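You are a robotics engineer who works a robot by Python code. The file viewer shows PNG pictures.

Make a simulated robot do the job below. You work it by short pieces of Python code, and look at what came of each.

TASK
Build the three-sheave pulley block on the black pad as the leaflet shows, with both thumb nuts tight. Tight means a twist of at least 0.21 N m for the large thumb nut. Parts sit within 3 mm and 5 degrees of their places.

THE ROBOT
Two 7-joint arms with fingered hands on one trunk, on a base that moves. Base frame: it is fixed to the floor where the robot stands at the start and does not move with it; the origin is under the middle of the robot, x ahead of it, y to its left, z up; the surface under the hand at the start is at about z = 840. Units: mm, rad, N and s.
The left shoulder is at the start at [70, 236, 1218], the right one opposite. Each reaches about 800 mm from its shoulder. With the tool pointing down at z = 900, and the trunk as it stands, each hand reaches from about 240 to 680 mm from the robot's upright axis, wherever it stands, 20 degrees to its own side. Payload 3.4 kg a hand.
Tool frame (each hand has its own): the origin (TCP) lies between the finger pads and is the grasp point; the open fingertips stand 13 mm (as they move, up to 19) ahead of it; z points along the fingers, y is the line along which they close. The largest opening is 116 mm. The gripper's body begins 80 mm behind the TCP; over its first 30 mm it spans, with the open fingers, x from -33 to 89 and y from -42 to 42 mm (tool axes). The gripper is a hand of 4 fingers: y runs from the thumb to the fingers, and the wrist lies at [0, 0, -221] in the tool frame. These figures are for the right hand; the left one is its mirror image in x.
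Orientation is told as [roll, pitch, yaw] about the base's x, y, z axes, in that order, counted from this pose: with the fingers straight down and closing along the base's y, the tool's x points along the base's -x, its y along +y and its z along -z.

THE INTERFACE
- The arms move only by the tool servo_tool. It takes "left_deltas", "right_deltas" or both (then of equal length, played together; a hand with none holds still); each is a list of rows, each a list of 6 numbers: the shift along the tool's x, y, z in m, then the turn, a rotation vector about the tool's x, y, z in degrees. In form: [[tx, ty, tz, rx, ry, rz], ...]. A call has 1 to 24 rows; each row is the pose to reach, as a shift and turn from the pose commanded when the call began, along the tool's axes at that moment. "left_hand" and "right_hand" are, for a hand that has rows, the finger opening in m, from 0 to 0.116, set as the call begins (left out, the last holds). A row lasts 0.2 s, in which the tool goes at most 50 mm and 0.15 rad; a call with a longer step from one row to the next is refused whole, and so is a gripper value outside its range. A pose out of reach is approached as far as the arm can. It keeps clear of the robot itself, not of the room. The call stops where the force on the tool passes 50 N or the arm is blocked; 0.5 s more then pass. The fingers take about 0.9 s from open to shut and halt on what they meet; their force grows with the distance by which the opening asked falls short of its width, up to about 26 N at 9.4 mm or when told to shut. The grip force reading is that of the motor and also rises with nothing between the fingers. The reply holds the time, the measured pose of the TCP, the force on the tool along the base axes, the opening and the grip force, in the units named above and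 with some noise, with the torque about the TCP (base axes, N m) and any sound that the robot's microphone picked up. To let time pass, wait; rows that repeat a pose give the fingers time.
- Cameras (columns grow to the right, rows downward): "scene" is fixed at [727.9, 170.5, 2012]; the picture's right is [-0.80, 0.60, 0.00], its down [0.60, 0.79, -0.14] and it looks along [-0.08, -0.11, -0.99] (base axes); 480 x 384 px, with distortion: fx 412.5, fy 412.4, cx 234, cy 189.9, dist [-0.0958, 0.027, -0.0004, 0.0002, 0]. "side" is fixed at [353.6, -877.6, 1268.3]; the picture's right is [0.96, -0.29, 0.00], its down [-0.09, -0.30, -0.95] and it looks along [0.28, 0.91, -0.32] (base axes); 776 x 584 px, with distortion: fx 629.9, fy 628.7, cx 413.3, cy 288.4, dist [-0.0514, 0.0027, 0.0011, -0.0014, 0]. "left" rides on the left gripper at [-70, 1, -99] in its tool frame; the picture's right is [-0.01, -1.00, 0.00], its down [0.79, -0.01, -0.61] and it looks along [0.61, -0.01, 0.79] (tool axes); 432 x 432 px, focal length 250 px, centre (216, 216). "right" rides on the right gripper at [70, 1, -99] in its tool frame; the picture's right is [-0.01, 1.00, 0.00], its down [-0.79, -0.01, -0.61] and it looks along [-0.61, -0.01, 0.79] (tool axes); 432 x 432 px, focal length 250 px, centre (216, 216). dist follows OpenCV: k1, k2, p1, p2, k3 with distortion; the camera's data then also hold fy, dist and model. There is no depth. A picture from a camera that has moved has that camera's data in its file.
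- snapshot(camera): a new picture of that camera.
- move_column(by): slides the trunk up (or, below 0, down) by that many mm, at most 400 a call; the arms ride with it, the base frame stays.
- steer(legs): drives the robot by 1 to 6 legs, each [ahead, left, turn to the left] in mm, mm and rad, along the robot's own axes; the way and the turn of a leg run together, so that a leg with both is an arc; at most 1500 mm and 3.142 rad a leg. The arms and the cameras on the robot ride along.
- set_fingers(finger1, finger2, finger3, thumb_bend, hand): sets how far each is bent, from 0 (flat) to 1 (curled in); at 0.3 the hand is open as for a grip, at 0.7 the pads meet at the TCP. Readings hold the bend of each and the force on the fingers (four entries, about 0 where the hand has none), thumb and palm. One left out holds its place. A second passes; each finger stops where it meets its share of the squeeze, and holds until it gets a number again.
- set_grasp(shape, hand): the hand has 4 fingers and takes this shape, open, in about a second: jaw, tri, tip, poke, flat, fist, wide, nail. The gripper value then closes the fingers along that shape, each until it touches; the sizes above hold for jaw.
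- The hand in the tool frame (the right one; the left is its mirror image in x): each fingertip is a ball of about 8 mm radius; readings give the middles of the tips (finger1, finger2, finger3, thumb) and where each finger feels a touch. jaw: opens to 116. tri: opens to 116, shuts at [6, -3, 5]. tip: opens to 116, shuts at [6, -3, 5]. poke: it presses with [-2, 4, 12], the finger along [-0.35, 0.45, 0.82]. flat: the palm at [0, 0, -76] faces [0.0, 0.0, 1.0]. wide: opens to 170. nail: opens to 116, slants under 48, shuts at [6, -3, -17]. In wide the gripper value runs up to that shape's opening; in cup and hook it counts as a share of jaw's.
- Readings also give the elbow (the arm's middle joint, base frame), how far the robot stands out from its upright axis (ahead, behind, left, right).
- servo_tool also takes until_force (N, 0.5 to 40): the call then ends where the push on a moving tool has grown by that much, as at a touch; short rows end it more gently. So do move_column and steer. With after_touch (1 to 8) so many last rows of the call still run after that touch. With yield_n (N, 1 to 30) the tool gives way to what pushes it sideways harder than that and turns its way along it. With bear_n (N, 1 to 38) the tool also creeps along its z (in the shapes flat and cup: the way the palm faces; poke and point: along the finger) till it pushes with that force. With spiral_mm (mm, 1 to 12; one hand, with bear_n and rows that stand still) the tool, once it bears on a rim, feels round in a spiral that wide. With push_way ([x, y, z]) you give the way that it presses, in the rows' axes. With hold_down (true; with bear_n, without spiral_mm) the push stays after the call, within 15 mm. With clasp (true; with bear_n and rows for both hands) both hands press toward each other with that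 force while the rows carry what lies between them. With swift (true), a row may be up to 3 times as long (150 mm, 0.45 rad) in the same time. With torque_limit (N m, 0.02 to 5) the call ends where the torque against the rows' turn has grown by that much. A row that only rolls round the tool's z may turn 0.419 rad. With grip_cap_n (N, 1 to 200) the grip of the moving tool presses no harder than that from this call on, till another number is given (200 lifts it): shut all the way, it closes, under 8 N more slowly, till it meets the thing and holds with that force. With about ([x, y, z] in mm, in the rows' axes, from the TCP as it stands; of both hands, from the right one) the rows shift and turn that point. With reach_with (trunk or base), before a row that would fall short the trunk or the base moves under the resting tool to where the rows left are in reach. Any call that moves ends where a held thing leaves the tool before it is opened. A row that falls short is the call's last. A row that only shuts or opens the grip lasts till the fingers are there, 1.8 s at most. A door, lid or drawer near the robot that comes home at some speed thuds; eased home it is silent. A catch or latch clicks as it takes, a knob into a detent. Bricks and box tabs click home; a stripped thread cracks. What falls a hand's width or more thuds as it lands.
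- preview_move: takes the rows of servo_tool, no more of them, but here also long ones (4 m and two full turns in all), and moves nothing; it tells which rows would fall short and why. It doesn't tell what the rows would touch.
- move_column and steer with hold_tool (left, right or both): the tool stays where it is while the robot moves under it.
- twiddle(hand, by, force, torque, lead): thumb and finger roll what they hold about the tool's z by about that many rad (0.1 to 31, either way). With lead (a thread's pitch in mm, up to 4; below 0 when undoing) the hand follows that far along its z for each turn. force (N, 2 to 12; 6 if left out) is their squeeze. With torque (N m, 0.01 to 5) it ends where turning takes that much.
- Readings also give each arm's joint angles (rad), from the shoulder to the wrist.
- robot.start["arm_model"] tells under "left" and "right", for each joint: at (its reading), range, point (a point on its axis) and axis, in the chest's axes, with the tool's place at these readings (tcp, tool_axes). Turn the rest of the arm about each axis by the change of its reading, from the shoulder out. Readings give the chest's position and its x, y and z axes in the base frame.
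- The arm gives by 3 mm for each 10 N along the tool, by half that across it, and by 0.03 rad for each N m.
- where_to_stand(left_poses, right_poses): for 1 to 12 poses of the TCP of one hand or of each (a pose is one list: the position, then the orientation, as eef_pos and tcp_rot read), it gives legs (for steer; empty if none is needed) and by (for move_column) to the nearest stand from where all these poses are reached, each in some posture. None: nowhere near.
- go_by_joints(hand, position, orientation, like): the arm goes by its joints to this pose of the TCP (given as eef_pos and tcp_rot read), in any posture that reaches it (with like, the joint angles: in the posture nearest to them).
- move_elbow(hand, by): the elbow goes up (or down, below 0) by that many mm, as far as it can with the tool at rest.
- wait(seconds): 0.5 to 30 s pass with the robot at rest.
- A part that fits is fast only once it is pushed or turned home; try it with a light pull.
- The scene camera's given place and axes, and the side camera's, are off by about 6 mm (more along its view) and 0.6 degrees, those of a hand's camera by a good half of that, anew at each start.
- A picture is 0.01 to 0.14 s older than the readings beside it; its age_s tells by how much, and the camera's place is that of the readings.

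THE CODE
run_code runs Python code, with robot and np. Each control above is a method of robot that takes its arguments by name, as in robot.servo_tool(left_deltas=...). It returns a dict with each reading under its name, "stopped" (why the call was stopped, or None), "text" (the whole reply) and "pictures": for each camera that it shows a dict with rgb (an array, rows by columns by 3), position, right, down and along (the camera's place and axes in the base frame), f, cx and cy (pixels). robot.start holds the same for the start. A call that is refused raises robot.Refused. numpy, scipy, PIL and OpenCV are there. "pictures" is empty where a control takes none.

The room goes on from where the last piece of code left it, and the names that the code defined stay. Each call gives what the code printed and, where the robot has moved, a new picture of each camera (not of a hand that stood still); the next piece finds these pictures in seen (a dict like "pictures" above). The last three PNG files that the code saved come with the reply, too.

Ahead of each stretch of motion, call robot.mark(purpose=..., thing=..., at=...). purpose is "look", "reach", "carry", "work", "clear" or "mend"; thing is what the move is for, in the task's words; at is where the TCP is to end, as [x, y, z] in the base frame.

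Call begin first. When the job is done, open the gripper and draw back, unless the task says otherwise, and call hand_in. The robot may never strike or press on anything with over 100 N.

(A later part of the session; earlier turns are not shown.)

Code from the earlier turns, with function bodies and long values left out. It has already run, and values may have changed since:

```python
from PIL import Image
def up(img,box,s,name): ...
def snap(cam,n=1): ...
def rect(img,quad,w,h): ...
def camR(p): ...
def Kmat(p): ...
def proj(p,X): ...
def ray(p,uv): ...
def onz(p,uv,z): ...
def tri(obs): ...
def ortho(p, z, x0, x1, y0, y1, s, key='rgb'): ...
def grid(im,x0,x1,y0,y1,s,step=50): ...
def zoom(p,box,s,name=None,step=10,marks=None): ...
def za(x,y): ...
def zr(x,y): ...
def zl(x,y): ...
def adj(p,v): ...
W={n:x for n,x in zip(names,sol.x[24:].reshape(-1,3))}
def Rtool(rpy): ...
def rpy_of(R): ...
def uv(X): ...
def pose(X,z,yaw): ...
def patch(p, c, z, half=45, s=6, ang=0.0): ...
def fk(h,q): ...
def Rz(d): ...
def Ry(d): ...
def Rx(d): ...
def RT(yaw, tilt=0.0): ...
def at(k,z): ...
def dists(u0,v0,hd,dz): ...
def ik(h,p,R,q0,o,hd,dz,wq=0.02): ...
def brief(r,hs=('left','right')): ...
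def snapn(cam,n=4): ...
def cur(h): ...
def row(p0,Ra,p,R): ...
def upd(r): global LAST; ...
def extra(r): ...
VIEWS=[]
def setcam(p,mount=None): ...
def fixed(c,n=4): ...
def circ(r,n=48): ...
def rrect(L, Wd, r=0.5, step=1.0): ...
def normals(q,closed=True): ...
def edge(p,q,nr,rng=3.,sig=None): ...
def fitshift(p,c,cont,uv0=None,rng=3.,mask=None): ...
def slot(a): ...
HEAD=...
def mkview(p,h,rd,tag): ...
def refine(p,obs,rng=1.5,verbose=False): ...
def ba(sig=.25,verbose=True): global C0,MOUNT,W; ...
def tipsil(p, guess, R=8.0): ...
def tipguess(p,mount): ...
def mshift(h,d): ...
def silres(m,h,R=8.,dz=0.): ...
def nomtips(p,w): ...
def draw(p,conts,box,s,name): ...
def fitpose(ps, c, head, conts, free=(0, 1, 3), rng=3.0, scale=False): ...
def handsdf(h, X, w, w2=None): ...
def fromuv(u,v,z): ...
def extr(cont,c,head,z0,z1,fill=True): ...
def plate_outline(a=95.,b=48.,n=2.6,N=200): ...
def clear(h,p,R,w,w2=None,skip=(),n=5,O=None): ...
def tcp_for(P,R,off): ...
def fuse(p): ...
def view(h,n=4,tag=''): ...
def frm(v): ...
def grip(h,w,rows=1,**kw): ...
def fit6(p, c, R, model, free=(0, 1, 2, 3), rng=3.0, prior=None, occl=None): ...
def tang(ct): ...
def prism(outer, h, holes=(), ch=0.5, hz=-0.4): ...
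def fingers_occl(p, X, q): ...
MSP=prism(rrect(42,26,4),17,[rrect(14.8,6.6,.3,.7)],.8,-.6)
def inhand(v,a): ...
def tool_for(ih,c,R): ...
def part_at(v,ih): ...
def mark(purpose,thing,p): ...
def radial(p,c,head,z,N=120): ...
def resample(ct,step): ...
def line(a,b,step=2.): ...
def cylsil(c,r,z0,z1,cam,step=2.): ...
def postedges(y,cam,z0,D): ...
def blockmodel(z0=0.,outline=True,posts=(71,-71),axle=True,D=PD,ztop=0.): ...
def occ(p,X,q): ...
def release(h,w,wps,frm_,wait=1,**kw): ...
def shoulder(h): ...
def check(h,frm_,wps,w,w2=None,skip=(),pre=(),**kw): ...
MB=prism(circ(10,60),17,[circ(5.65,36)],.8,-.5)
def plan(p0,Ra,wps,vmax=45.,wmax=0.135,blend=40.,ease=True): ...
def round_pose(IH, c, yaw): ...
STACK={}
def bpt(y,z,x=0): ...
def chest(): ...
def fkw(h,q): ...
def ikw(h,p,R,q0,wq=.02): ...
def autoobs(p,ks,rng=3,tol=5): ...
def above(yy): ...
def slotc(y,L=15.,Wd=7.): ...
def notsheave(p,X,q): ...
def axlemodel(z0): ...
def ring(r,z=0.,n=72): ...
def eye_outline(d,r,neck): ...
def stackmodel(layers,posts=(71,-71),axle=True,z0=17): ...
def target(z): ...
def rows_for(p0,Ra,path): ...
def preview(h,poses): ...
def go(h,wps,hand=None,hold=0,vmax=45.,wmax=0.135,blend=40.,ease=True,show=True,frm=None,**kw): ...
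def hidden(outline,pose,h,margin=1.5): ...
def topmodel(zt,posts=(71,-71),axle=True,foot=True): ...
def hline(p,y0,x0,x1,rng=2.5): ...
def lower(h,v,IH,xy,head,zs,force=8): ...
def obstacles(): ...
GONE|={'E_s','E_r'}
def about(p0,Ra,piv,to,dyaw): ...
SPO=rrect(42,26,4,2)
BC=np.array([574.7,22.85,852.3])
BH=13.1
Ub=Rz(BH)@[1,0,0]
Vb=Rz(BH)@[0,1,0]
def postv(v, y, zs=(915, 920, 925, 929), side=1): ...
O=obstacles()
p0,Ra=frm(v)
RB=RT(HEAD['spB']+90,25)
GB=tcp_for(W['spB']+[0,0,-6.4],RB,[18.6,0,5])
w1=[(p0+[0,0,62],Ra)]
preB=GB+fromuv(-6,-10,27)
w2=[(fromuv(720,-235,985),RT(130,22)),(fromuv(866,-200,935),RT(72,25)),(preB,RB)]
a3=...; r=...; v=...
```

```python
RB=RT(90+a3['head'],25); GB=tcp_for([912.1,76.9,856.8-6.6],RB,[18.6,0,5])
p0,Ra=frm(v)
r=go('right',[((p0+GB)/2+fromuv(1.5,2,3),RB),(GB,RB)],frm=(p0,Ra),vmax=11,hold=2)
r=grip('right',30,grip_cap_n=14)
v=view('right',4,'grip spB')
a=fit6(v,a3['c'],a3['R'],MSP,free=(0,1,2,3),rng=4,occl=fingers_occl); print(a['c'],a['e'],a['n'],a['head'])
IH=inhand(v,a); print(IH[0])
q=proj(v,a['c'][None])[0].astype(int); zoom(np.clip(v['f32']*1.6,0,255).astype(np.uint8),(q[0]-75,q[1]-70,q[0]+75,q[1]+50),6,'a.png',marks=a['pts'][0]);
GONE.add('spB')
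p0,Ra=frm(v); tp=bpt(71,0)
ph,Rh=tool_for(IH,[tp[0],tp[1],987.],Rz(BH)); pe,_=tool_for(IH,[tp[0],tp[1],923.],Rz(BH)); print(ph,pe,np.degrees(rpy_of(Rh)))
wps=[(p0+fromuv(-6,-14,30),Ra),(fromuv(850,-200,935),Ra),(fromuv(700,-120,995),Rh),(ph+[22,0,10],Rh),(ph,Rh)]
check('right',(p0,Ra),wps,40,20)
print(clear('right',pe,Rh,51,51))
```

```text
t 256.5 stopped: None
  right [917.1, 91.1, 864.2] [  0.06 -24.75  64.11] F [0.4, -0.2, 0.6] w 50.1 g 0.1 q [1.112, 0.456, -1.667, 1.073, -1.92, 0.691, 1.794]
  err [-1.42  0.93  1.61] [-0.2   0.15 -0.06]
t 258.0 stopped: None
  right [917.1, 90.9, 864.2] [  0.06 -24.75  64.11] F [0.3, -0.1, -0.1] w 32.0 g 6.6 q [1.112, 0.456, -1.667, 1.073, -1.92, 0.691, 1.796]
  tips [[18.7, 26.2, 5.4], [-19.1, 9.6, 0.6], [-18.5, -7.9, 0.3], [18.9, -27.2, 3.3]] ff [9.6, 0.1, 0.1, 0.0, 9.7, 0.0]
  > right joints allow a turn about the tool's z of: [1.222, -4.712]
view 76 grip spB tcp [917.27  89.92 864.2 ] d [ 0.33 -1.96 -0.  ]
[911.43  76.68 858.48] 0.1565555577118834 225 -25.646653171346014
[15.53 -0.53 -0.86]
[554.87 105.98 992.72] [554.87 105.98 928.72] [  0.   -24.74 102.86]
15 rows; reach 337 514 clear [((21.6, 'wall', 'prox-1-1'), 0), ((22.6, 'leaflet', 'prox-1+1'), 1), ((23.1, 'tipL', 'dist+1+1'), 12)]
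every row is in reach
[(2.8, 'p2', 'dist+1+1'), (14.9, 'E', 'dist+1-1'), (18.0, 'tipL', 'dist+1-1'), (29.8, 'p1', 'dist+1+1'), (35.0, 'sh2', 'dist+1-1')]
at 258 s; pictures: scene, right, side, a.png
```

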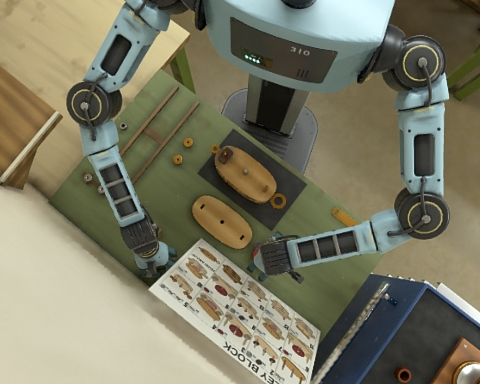

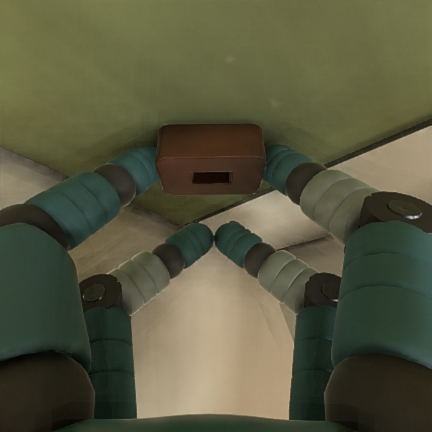

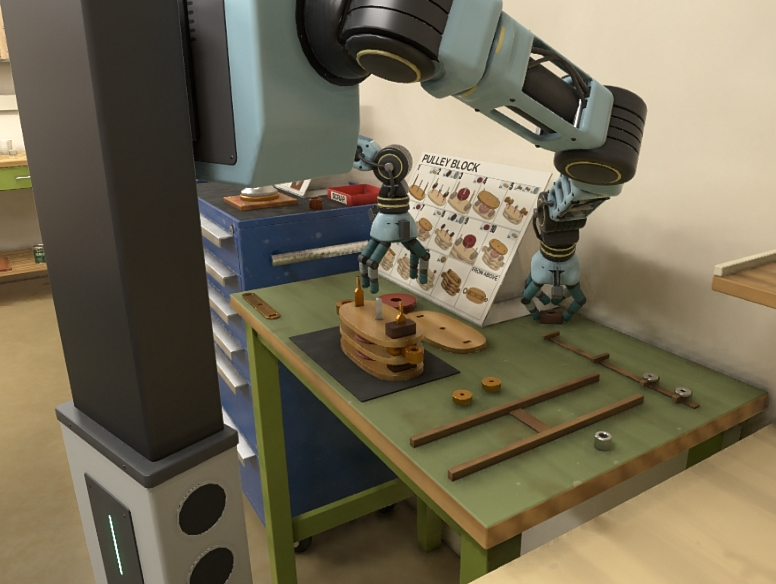

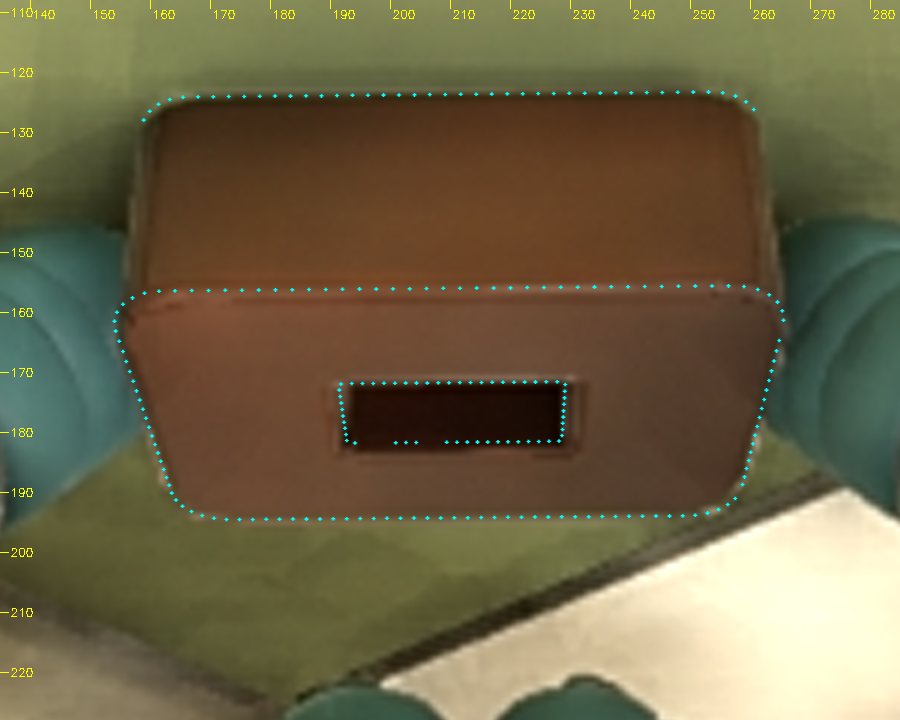

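```python
mark('carry','spacer',pe)
r=go('right',wps,frm=(p0,Ra),hold=4)
v=view('right',4,'spB hover')
c,R=part_at(v,IH)
a=fit6(v,c,R,MSP,free=(0,1,2,3,4,5),rng=3,prior=[2,2,1,3,3,3],occl=fingers_occl); print(c,a['c'],a['x'],a['e'],a['n'],a['head'])
oc=hidden(SPO,(a['c'],a['R']),17)
b=fit6(v,BC,Rz(BH),topmodel(53.7,posts=(71,),axle=False),free=(0,1,2,3),rng=4,prior=[2,2,2,1,2,2],occl=oc); print('block',b['c'],b['x'],b['e'],b['n'],b['head'], 'post',b['c']+b['R']@[0,71,0],bpt(71,0))
zoom(v,(140,20,290,210),5,'b.png',marks=np.vstack([a['pts'][0],b['pts'][0]]));
```

```text
t 263.0 stopped: None
  right [553.5, 107.0, 989.3] [ -0.23 -24.64 103.08] F [-0.3, -0.6, -0.3] w 31.8 g 5.2 q [1.258, 0.353, -1.766, 2.105, -2.244, 1.121, 2.231]
  err [-1.37  1.02 -3.42] [-0.05 -0.23  0.12]
view 77 spB hover tcp [553.9  106.85 989.6 ] d [ 0.8  -0.29  0.59]
[557.7   92.88 983.89] [557.73  93.17 983.65] [ 0.03  0.28 -0.25 -0.08 -0.44  0.12] 0.22445755856742128 237 13.156278756488371
block [576.09  22.72 854.35] [ 1.39 -0.13  2.05  0.48  0.    0.  ] 0.13103601613787624 98 13.584695902991852 post [559.41  91.73 854.35] [558.61  92.   852.3 ]
at 263 s; pictures: scene, right, side, b.png
```

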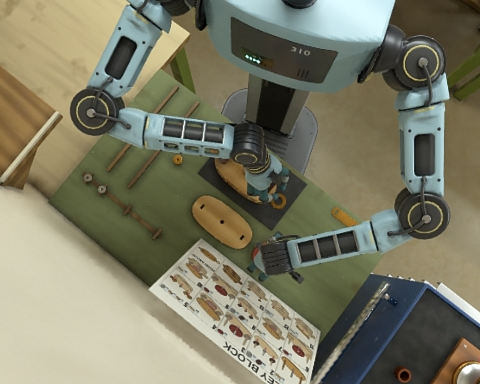

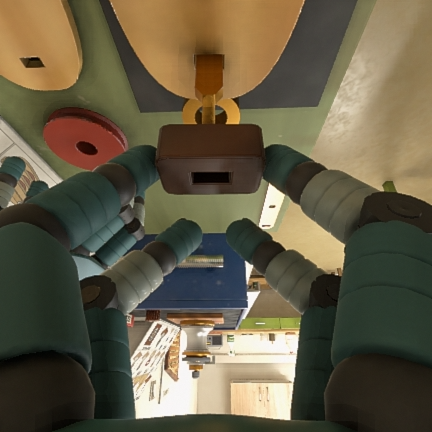

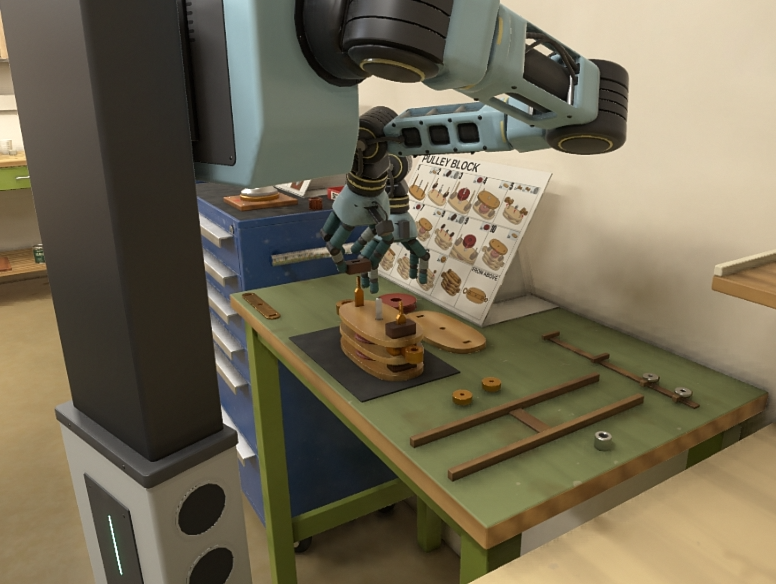

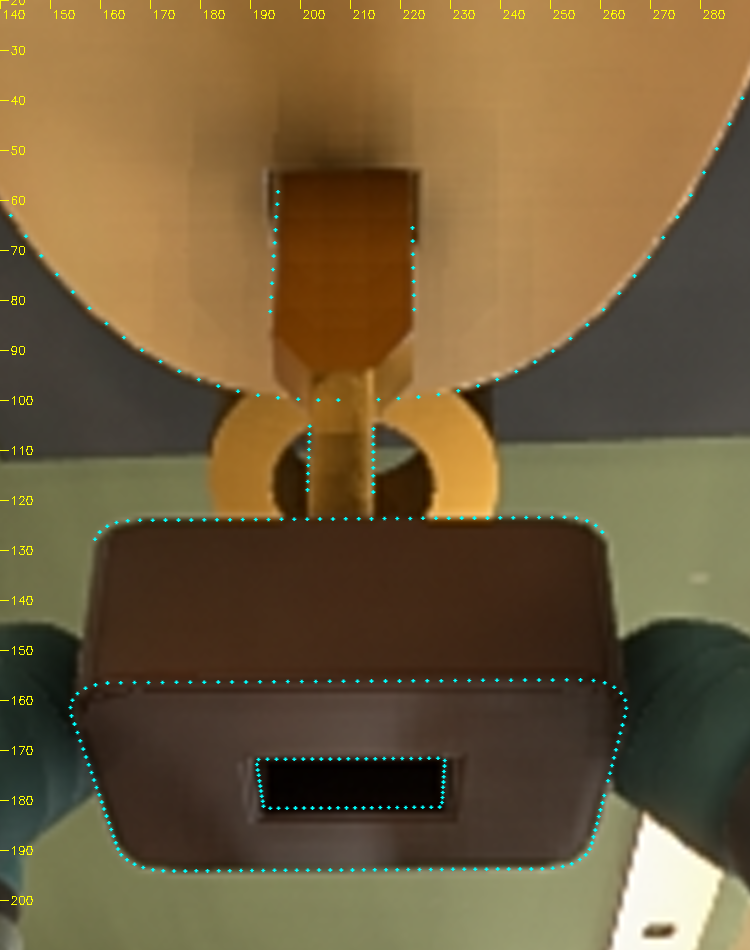

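```python
f=hline(v,54,198,219); n_=hline(v,94.3,204,211); print(f,n_)
rel=lambda X:np.round([(X-bpt(71,0))@Ub,(X-bpt(71,0))@Vb],2)
print('foot',rel(onz(v,f,905.9)+3.8*Vb))
A=onz(v,[194.4,86.3],930.9);B=onz(v,[222.5,85.4],930.9); print('shoulder',rel((A+B)/2+3*Vb),np.linalg.norm(A-B))
print('neck',rel(onz(v,[208.2,n_[1]],936.4)+3*Vb))
print('part',rel(a['c']),rel(a['c']+a['R']@[0,0,-17]))
ims=[zoom(VIEWS[i],(170,30,250,200),5,None) for i in (7,8,77)]; Image.fromarray(np.hstack(ims)).save('a.png')
zoom(v,(185,75,235,125),16,'b.png',step=5);
```

```text
[208.5  53.6] [207.5   94.73]
foot [1.   0.49]
shoulder [0.73 0.85] 13.754488551591981
neck [0.79 1.66]
part [-0.59  1.33] [-0.55  1.19]
at 263 s; pictures: a.png, b.png
```

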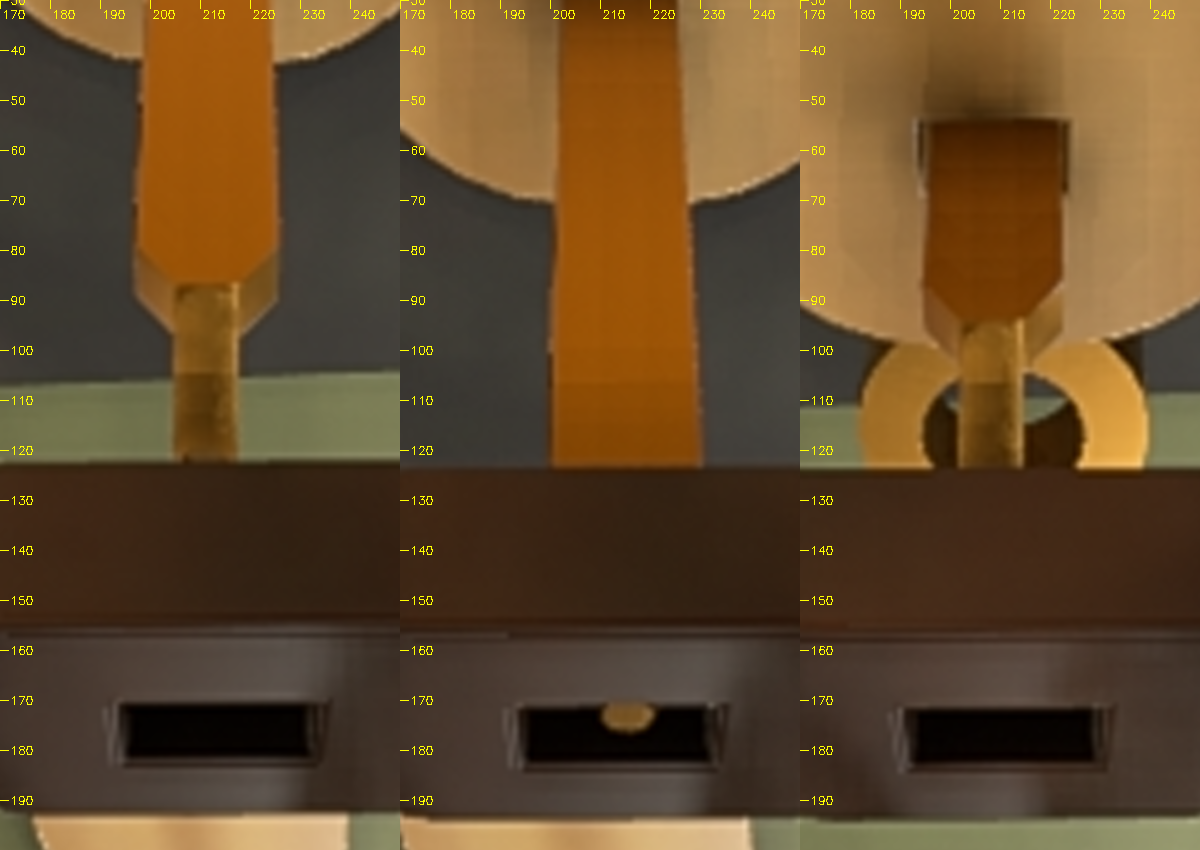

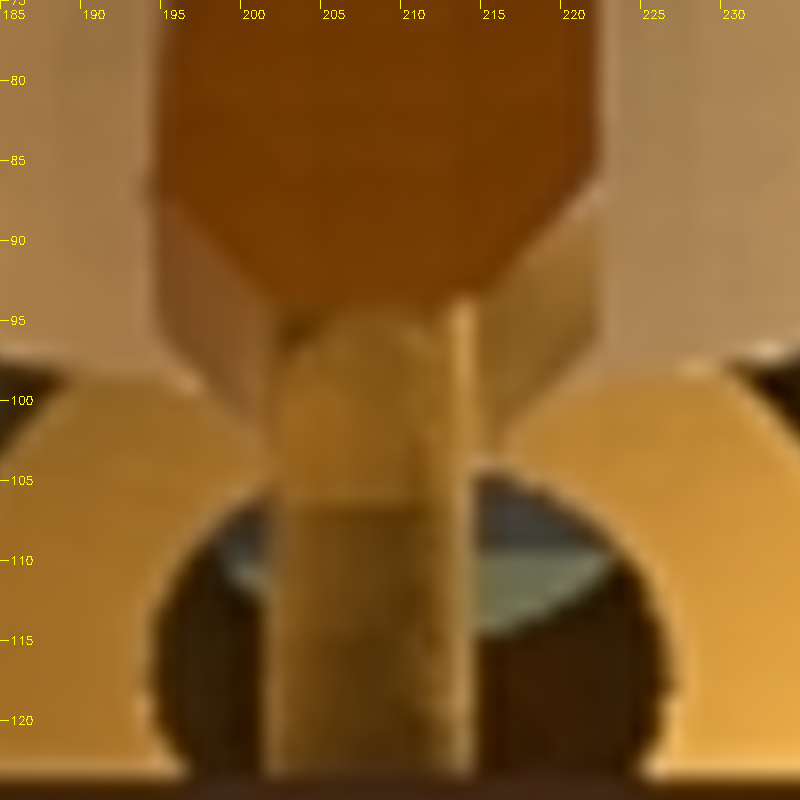

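```python
IH=inhand(v,a); xy=bpt(71,0)+0.55*Ub+0.25*Vb
r=lower('right',v,IH,xy[:2],13.25,[980,976.5,974,971,963,956,951,946,936,928,923.5,920],force=9)
v=view('right',4,'spB down'); print(part_at(v,IH)[0])
zoom(v,(140,60,290,300),4,'b.png');
```

```text
t 266.5 stopped: None
  right [556.3, 105.0, 928.5] [ -0.17 -25.27 103.19] F [0.4, 0.2, 6.5] w 32.1 g 6.1 q [1.148, 0.347, -1.854, 1.99, -2.386, 1.005, 2.213]
  > right joints allow a turn about the tool's z of: [1.571, -6.283]
view 78 spB down tcp [556.38 105.67 928.62] d [0.16 1.35 0.24]
[560.21  92.05 922.53]
at 267 s; pictures: scene, right, side, b.png
```

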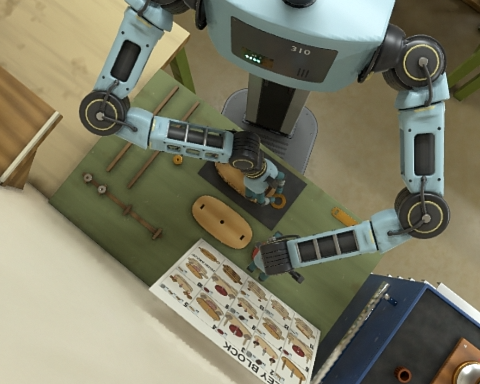

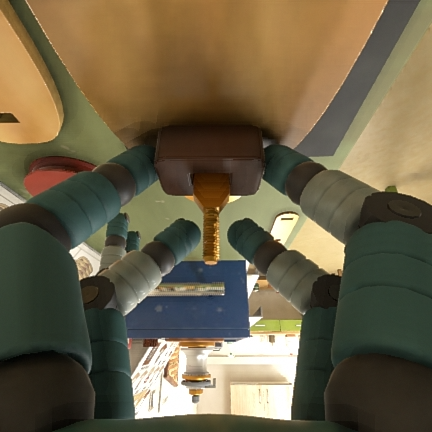

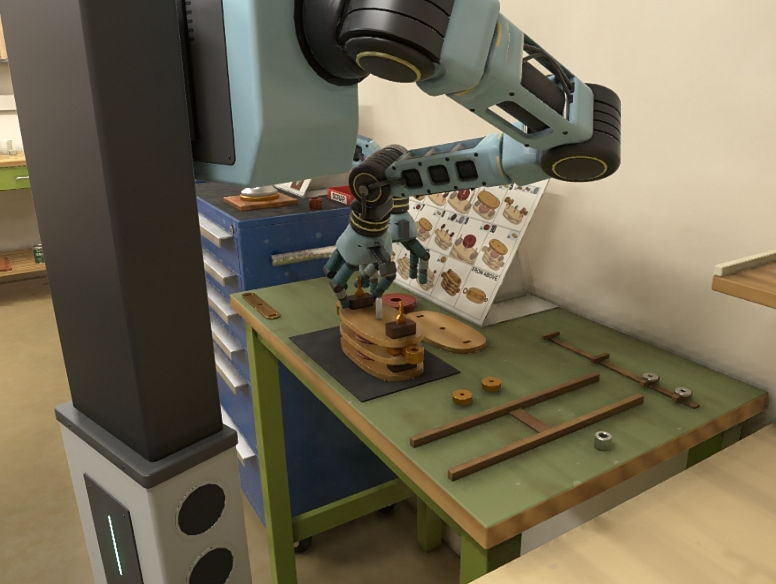

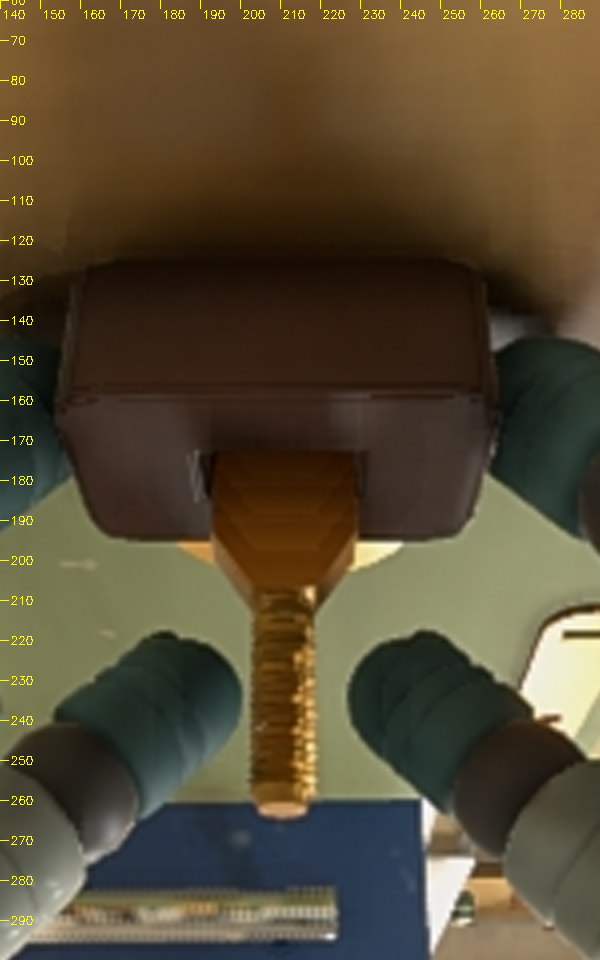

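```python
STACK['s3L']=lambda:extr(rrect(42,26,4,2),bpt(71,0),BH,905.9,922.9)
STACK['rails']=lambda:np.vstack([extr(rrect(275,9.5),fromuv(657,vv_,0),14.8,840,852) for vv_ in (-449.3,-369.8)])
O=obstacles()
for yaw in (195,210,225,240):
    for tilt in (15,20):
        R_=RT(yaw,tilt); G=tcp_for([767.8,-311.6,850.6],R_,[18.6,0,5]); print(yaw,tilt,clear('right',G,R_,32,32,skip=('b3',),n=3,O=O),clear('right',G+[0,0,26],R_,32,32,skip=('b3',),n=1,O=O),int(np.linalg.norm(G+R_@[0,0,-221]-shoulder('right'))))
print(uv(np.array([822.9,-205.7,0])))
```

```text
195 15 [(7.2, 'rails', 'dist+1-1'), (18.5, 'shelf', 'joint'), (107.8, 'barw2', 'cam')] [(23.4, 'rails', 'dist+1-1')] 376
195 20 [(7.0, 'rails', 'dist+1-1'), (7.4, 'shelf', 'joint'), (96.2, 'barw2', 'cam')] [(12.2, 'shelf', 'joint')] 393
210 15 [(7.3, 'rails', 'dist+1-1'), (27.4, 'shelf', 'joint'), (108.6, 'barw2', 'cam')] [(23.8, 'rails', 'dist+1-1')] 373
210 20 [(6.9, 'rails', 'dist+1-1'), (22.3, 'shelf', 'joint'), (97.2, 'barw2', 'cam')] [(23.8, 'rails', 'dist+1-1')] 389
225 15 [(9.2, 'rails', 'dist+1-1'), (37.7, 'shelf', 'joint'), (116.6, 'barw2', 'cam')] [(25.4, 'rails', 'dist+1-1')] 368
225 20 [(8.6, 'rails', 'dist+1-1'), (37.9, 'shelf', 'joint'), (105.1, 'barw1', 'cam')] [(25.3, 'rails', 'dist+1-1')] 382
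240 15 [(12.7, 'rails', 'dist+1-1'), (48.3, 'shelf', 'joint'), (124.1, 'barw1', 'cam')] [(28.0, 'rails', 'dist+1-1')] 363
240 20 [(11.8, 'rails', 'dist+1-1'), (53.1, 'shelf', 'joint'), (113.9, 'barw1', 'cam')] [(28.0, 'rails', 'dist+1-1')] 374
[ 742.91 -409.34    0.  ]
at 267 s; pictures: none, as the robot has not moved
```

```python
p0,Ra=frm(v)
Rb3=RT(215,20); Gb3=tcp_for([767.8,-311.6,850.6],Rb3,[18.6,0,5])
w1=[(p0+[0,0,62],Ra)]
w2=[(fromuv(665,-215,990),RT(160,21)),(fromuv(660,-440,935),RT(208,20)),(Gb3+[0,0,27],Rb3)]
check('right',(p0,Ra),w1,51,51,skip=('s3L',))
check('right',w1[-1],w2,32,32,pre=w1,wmax=.145)
```

```text
2 rows; reach 337 350 clear [((20.2, 'tipL', 'dist+1+1'), 0), ((27.7, 'tipL', 'dist+1+1'), 1)]
every row is in reach
19 rows; reach 327 370 clear [((18.0, 'b3', 'dist+1-1'), 18), ((18.5, 'tipL', 'dist+1+1'), 1), ((19.0, 'b3', 'dist+1+1'), 17)]
every row is in reach
at 267 s; pictures: scene, side
```

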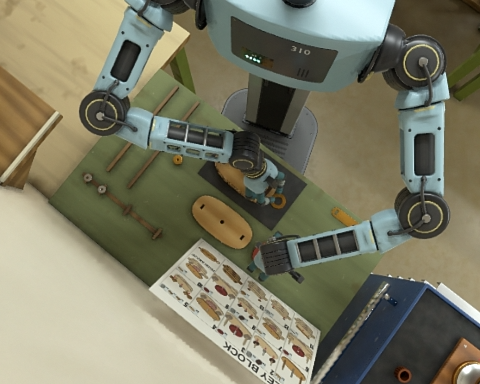

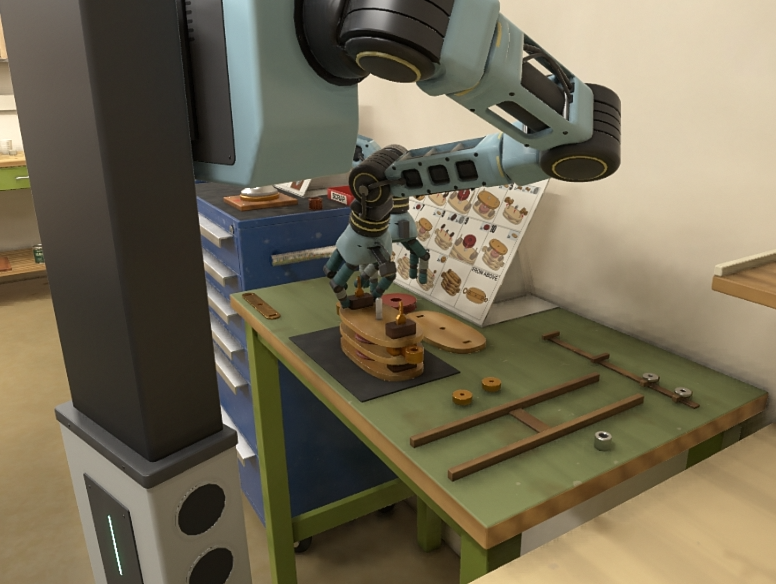

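```python
mark('clear','spacer',w1[-1][0])
r=release('right',51,w1,(p0,Ra),wait=2,vmax=40)
if not r['stopped']:
    mark('reach','bush',Gb3)
    r=go('right',w2,hand=32,frm=w1[-1],hold=3,wmax=.145)
    v=view('right',4,'pre b3')
    a=fit6(v,W['b3']+[0,0,1],np.eye(3),MB,free=(0,1),rng=5,occl=fingers_occl); print(a['c'],a['e'],a['n'])
    a3=fit6(v,a['c'],np.eye(3),MB,free=(0,1,2),rng=2,occl=fingers_occl); print(a3['c'],a3['e'],a3['n'])
    q=proj(v,a['c'][None])[0].astype(int); zoom(v,(q[0]-50,q[1]-50,q[0]+50,q[1]+50),8,'a.png',marks=a3['pts'][0]);
    for i in (11,12): 
        vv=VIEWS[i]; c_=vv['tp']+vv['tR']@[17.3,0,-1]; aa=fit6(vv,c_,np.eye(3),MB,free=(0,1,2),rng=4,occl=fingers_occl); print(i,inhand(vv,aa)[0],aa['e'])
```

```text
t 269.4 stopped: None
  right [554.3, 104.9, 988.4] [ -0.23 -25.21 103.13] F [0.1, 0.2, -0.2] w 51.4 g 0.1 q [1.248, 0.367, -1.768, 2.112, -2.264, 1.11, 2.227]
  > right joints allow a turn about the tool's z of: [1.571, -4.538]
t 274.3 stopped: None
  right [753.0, -324.2, 886.2] [  -0.06  -20.34 -145.36] F [0.5, -0.2, -0.3] w 31.9 g 0.0 q [1.246, 1.454, -2.011, 1.963, -1.74, 1.194, -1.051]
  err [-1.88 -3.56 -2.46] [-0.15  0.31 -0.38]
view 79 pre b3 tcp [ 753.29 -323.62  886.58] d [0.58 1.17 0.77]
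[ 767.99 -311.05  856.64] 0.20690043439278086 120
[ 768.6  -310.7   857.57] 0.15891115637765935 119
11 [15.97  0.34  0.05] 0.23660891526779593
12 [16.96  0.07  0.51] 0.4007598668771746
at 274 s; pictures: scene, right, side, a.png
```

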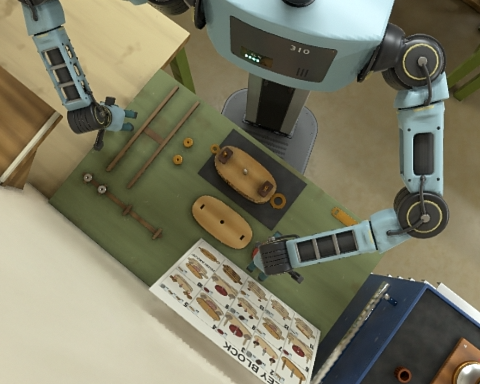

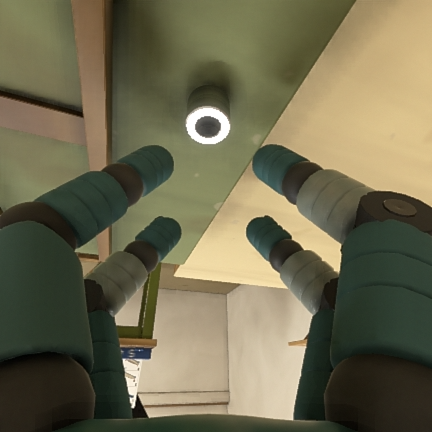

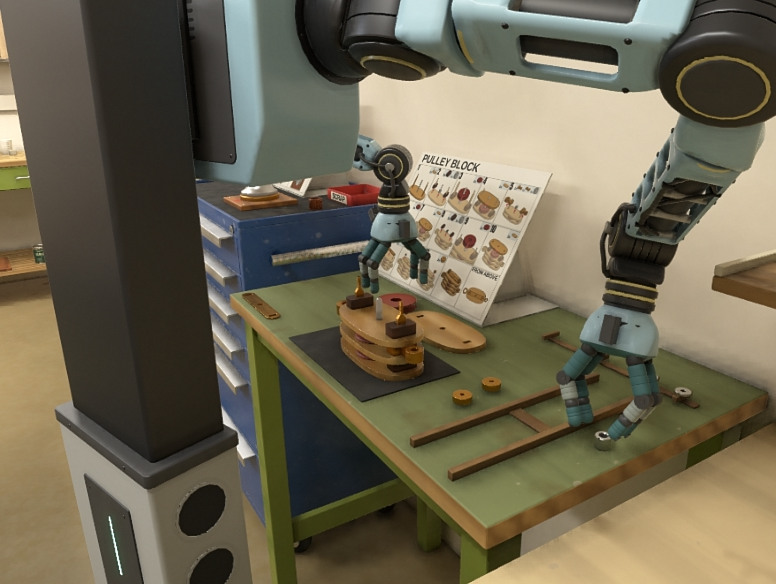

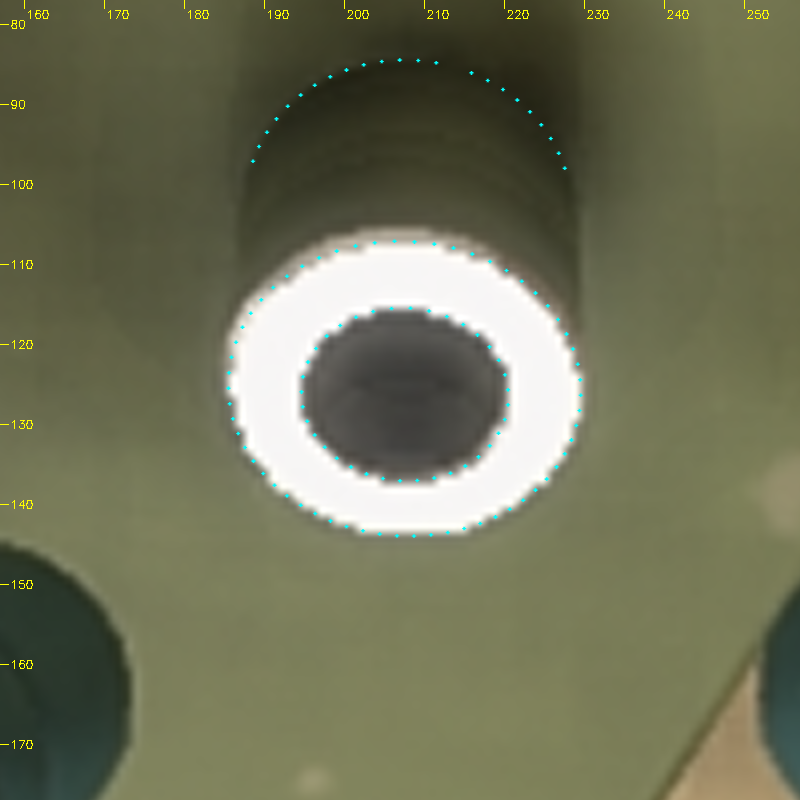

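```python
Gb3=a3['c']-Rb3@[16.5,0,-0.9]; print(Gb3)
r=go('right',[(Gb3,Rb3)],frm=frm(v),vmax=11,hold=2)
v=view('right',4,'at b3')
a=fit6(v,a3['c'],np.eye(3),MB,free=(0,1,2),rng=4,occl=fingers_occl); print(a['c'],a['e'],a['n'],inhand(v,a)[0])
```

```text
[ 755.65 -319.77  862.37]
t 275.5 stopped: None
  right [754.9, -317.5, 862.1] [   0.17  -19.6  -144.84] F [-0.2, 0.8, 0.7] w 31.9 g 0.0 q [1.201, 1.379, -2.025, 1.897, -1.756, 1.126, -1.035]
  err [-0.75  2.27 -0.27] [ 0.1  -0.42  0.21]
view 80 at b3 tcp [ 755.6  -317.01  862.22] d [1.39 0.99 0.25]
[ 768.31 -309.74  856.49] 0.1930533308687371 120 [15.66  1.38  0.5 ]
at 276 s; pictures: scene, right, side
```

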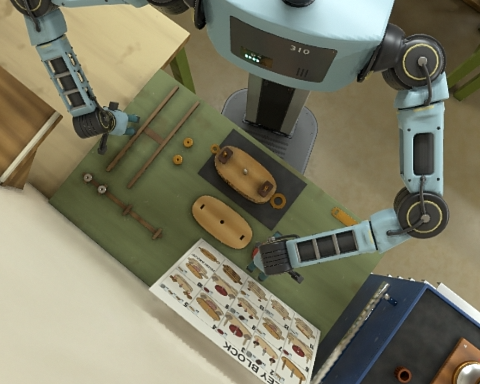

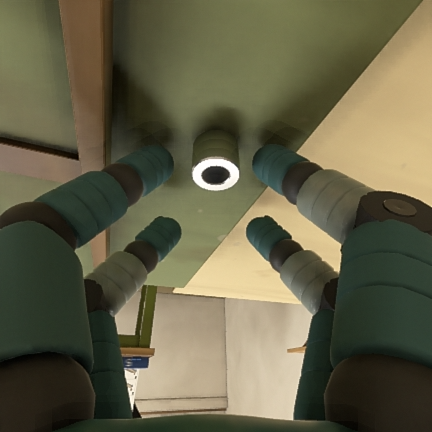

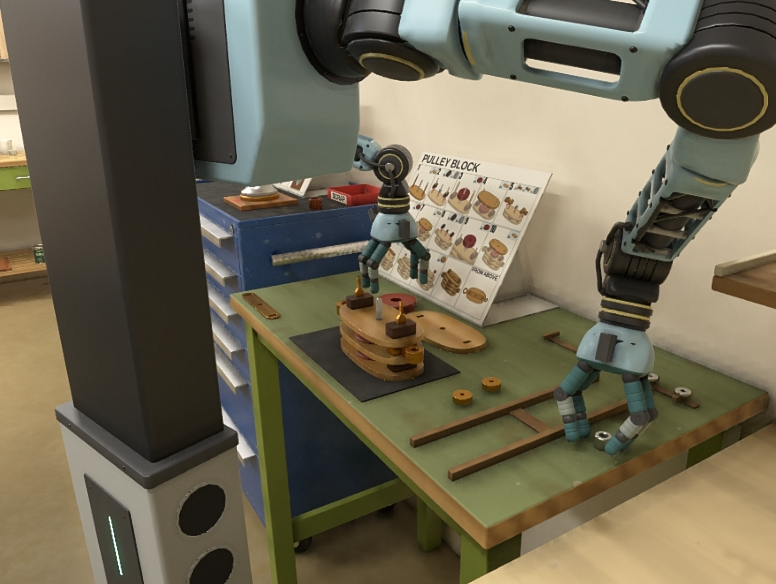

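```python
r=grip('right',11,grip_cap_n=12)
v=view('right',4,'grip b3')
a=fit6(v,a['c'],np.eye(3),MB,free=(0,1,2),rng=4,occl=fingers_occl); print(a['c'],a['e'],a['n'])
IH=inhand(v,a); print(IH[0])
GONE.add('b3')
p0,Ra=frm(v)
ph,Rh=round_pose(IH,[BC[0],BC[1],972.5],200); pe,_=round_pose(IH,[BC[0],BC[1],923],200); print(ph,pe)
wps=[(p0+[0,0,45],Ra),(fromuv(660,-340,950),Ra),(np.array([640,-15,992.]),Rh),(ph+[6,1,8],Rh),(ph,Rh)]
check('right',(p0,Ra),wps,16,0)
print(clear('right',pe,Rh,28,28), clear('right',pe,Rh,16,0))
for p,R in plan(p0,Ra,wps): 
    c=p+R@IH[0]; print(np.round(c,0), round(np.linalg.norm(c[:2]-bpt(-71,0)[:2])),end=' | ')
```

```text
t 276.9 stopped: None
  right [754.7, -317.6, 862.1] [   0.17  -19.6  -144.84] F [-0.2, -0.1, 0.5] w 16.7 g 12.2 q [1.201, 1.381, -2.025, 1.899, -1.756, 1.126, -1.035]
  tips [[19.4, 13.9, 4.0], [-19.3, 6.0, 1.0], [-19.3, -6.3, 1.4], [18.9, -15.0, 4.0]] ff [9.9, 0.1, 0.0, 0.0, 9.8, 0.0]
  > right joints allow a turn about the tool's z of: [4.014, -1.92]
view 81 grip b3 tcp [ 755.4  -317.1   862.22] d [1.4  0.99 0.24]
[ 767.48 -308.32  857.23] 0.2563790961499631 112
[15.74 -0.22 -0.33]
[560.74  17.55 977.48] [560.74  17.55 927.98]
14 rows; reach 346 379 clear [((18.7, 'axle', 'dist+1-1'), 13), ((22.5, 'axle', 'dist+1-1'), 12), ((23.1, 'rails', 'dist+1-1'), 0)]
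every row is in reach
[(3.1, 'p2', 'dist+1-1'), (8.9, 'axle', 'dist+1-1'), (10.5, 'tipL', 'prox+1-1'), (13.6, 'sh2', 'dist+1-1'), (14.5, 'tipR', 'prox-1+1')] [(2.9, 'axle', 'dist+1-1'), (4.6, 'p2', 'dist+1-1'), (13.0, 'b2', 'dist+1-1'), (13.6, 'sh2', 'dist+1-1'), (14.0, 'tipL', 'prox+1-1')]
[ 767. -308.  877.] 316 | [ 765. -298.  903.] 306 | [ 758. -258.  916.] 270 | [ 750. -217.  927.] 233 | [ 741. -176.  938.] 199 | [ 728. -137.  949.] 164 | [ 708. -101.  960.] 129 | [687. -66. 970.] 98 | [666. -31. 980.] 76 | [636.  -3. 985.] 62 | [608.  11. 983.] 60 | [588.  20. 981.] 67 | [578.  23. 977.] 71 | [575.  23. 972.] 71 |
at 277 s; pictures: scene, right, side
```

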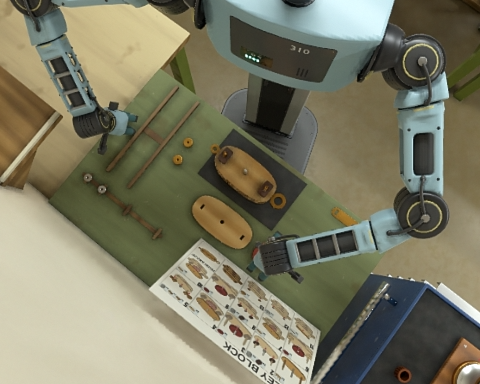

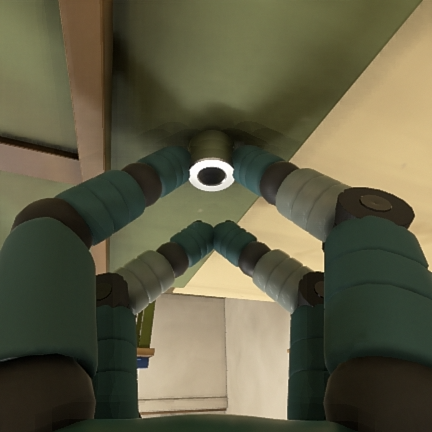

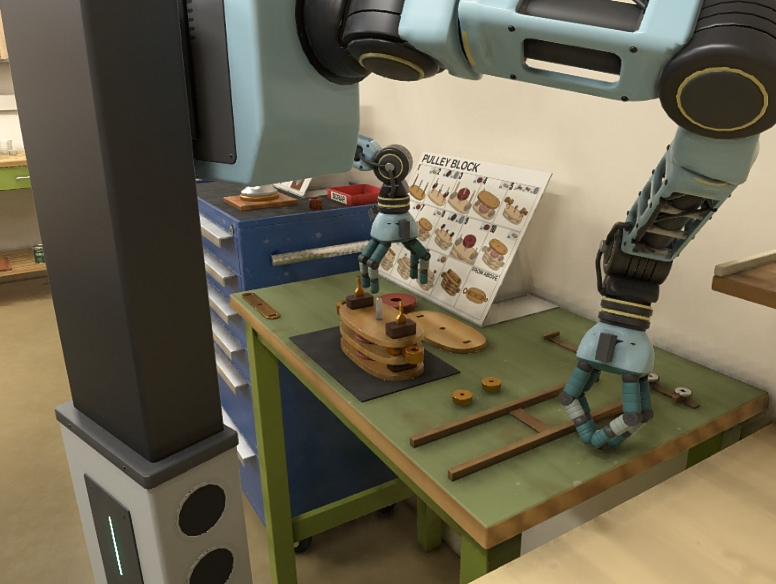

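```python
mark('carry','bush',pe)
r=go('right',wps,frm=(p0,Ra),hold=3)
v=view('right',4,'b3 hover')
c,R=part_at(v,IH)
a=fit6(v,c,R,MB,free=(0,1,2),rng=6,occl=fingers_occl); print(c,a['c'],a['x'],a['e'],a['n'],inhand(v,a)[0])
oc=hidden(circ(10,40),(a['c'],a['R']),17)
b=fit6(v,BC,Rz(BH),topmodel(53.7),free=(0,1,2,3),rng=3,prior=[2,2,2,1,2,2],occl=oc); print('block',b['c'],b['x'],b['e'],b['n'],b['head'])
b2=fit6(v,BC,Rz(BH),axlemodel(56),free=(0,1),rng=3,prior=[2,2,2,1,2,2],occl=oc); print('axle',b2['c'],b2['e'],b2['n'])
zoom(v,(150,50,270,200),5.5,'a.png',marks=np.vstack([a['pts'][0],b2['pts'][0]]));
```

```text
t 281.1 stopped: None
  right [562.2, 17.3, 977.3] [   0.06  -20.17 -160.08] F [-0.5, -0.1, -0.9] w 16.7 g 12.0 q [1.379, 0.372, -1.822, 1.93, -1.506, 1.26, 0.183]
  err [ 1.46 -0.25 -0.18] [-0.07  0.51 -0.07]
view 82 b3 hover tcp [562.31  18.31 976.41] d [ 0.22  2.01 -1.78]
[576.23  23.61 971.31] [576.82  23.87 971.21] [ 0.58  0.27 -0.1   0.    0.    0.  ] 0.37473921870077165 115 [16.38 -0.27 -0.46]
block [575.24  23.91 851.56] [ 0.54  1.06 -0.74  0.65  0.    0.  ] 0.28800242405945586 173 13.750674235163874
axle [575.88  24.23 852.3 ] 0.10712176573969229 56
at 281 s; pictures: scene, right, side, a.png
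```

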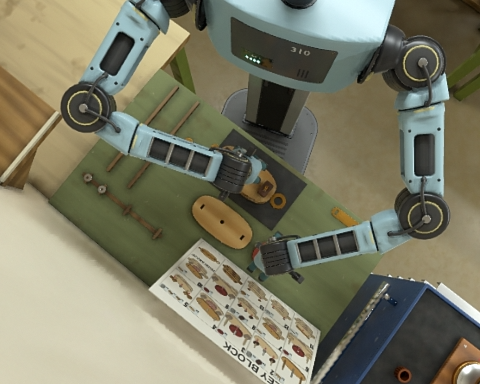

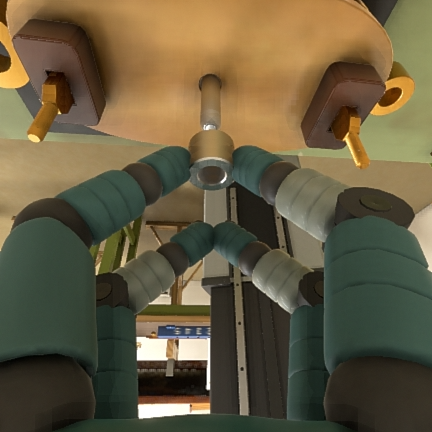

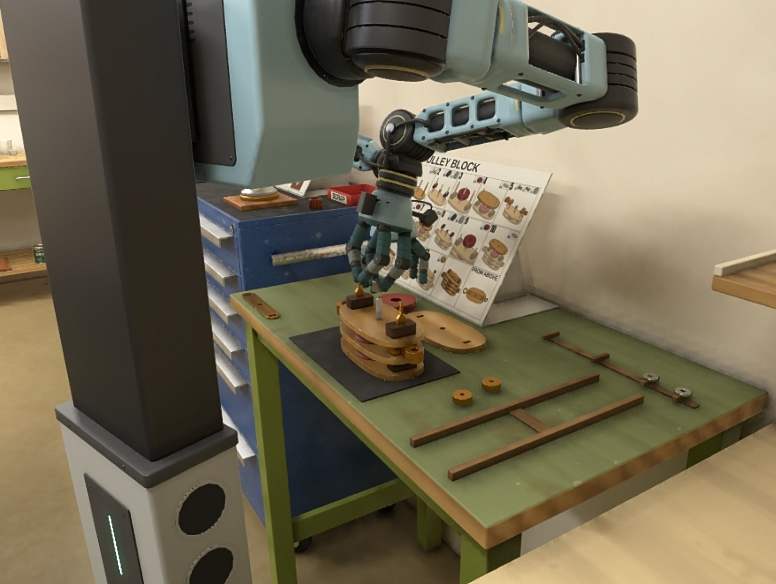

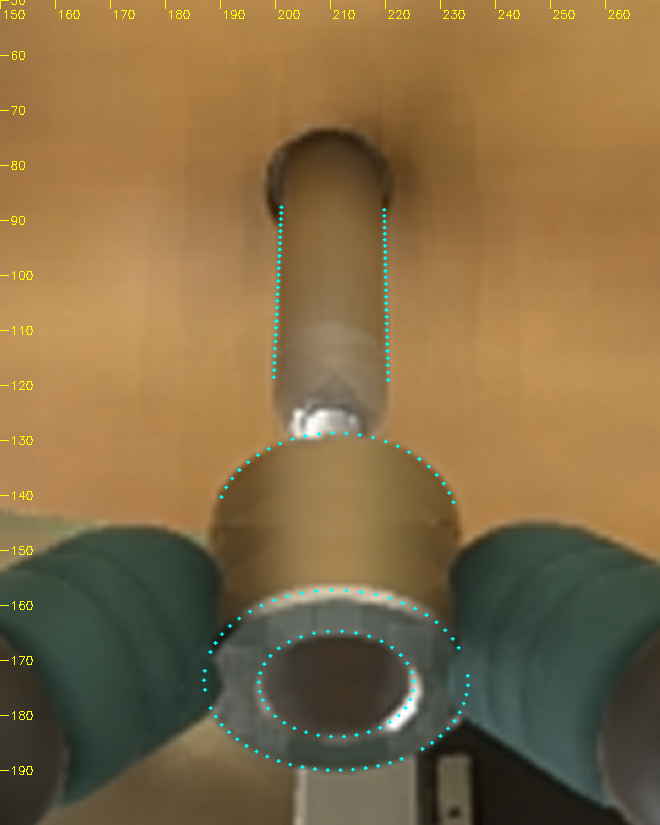

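```python
IH=inhand(v,a); p0,Ra=frm(v)
d=np.array([575.6,23.75])-a['c'][:2]
zs=[965,959,952,940,930,925,922.3]
path=[(p0+[d[0],d[1],z-a['c'][2]],Ra) for z in zs]
r=upd(robot.servo_tool(right_deltas=rows_for(p0,Ra,path),until_force=4)); brief(r,['right']); extra(r)
v=view('right',4,'b3 down'); c,R=part_at(v,IH); print(c)
zoom(v,(150,80,270,240),5,'a.png');
```

```text
t 283.5 stopped: None
  right [560.9, 15.1, 928.5] [   0.06  -20.17 -160.08] F [0.5, 1.8, 0.1] w 16.7 g 11.8 q [1.297, 0.34, -1.885, 1.845, -1.583, 1.194, 0.143]
  > right joints allow a turn about the tool's z of: [2.793, -3.142]
view 83 b3 down tcp [560.    16.07 928.58] d [-1.79  1.93  0.16]
[574.51  21.62 923.36]
at 284 s; pictures: scene, right, side, a.png
```

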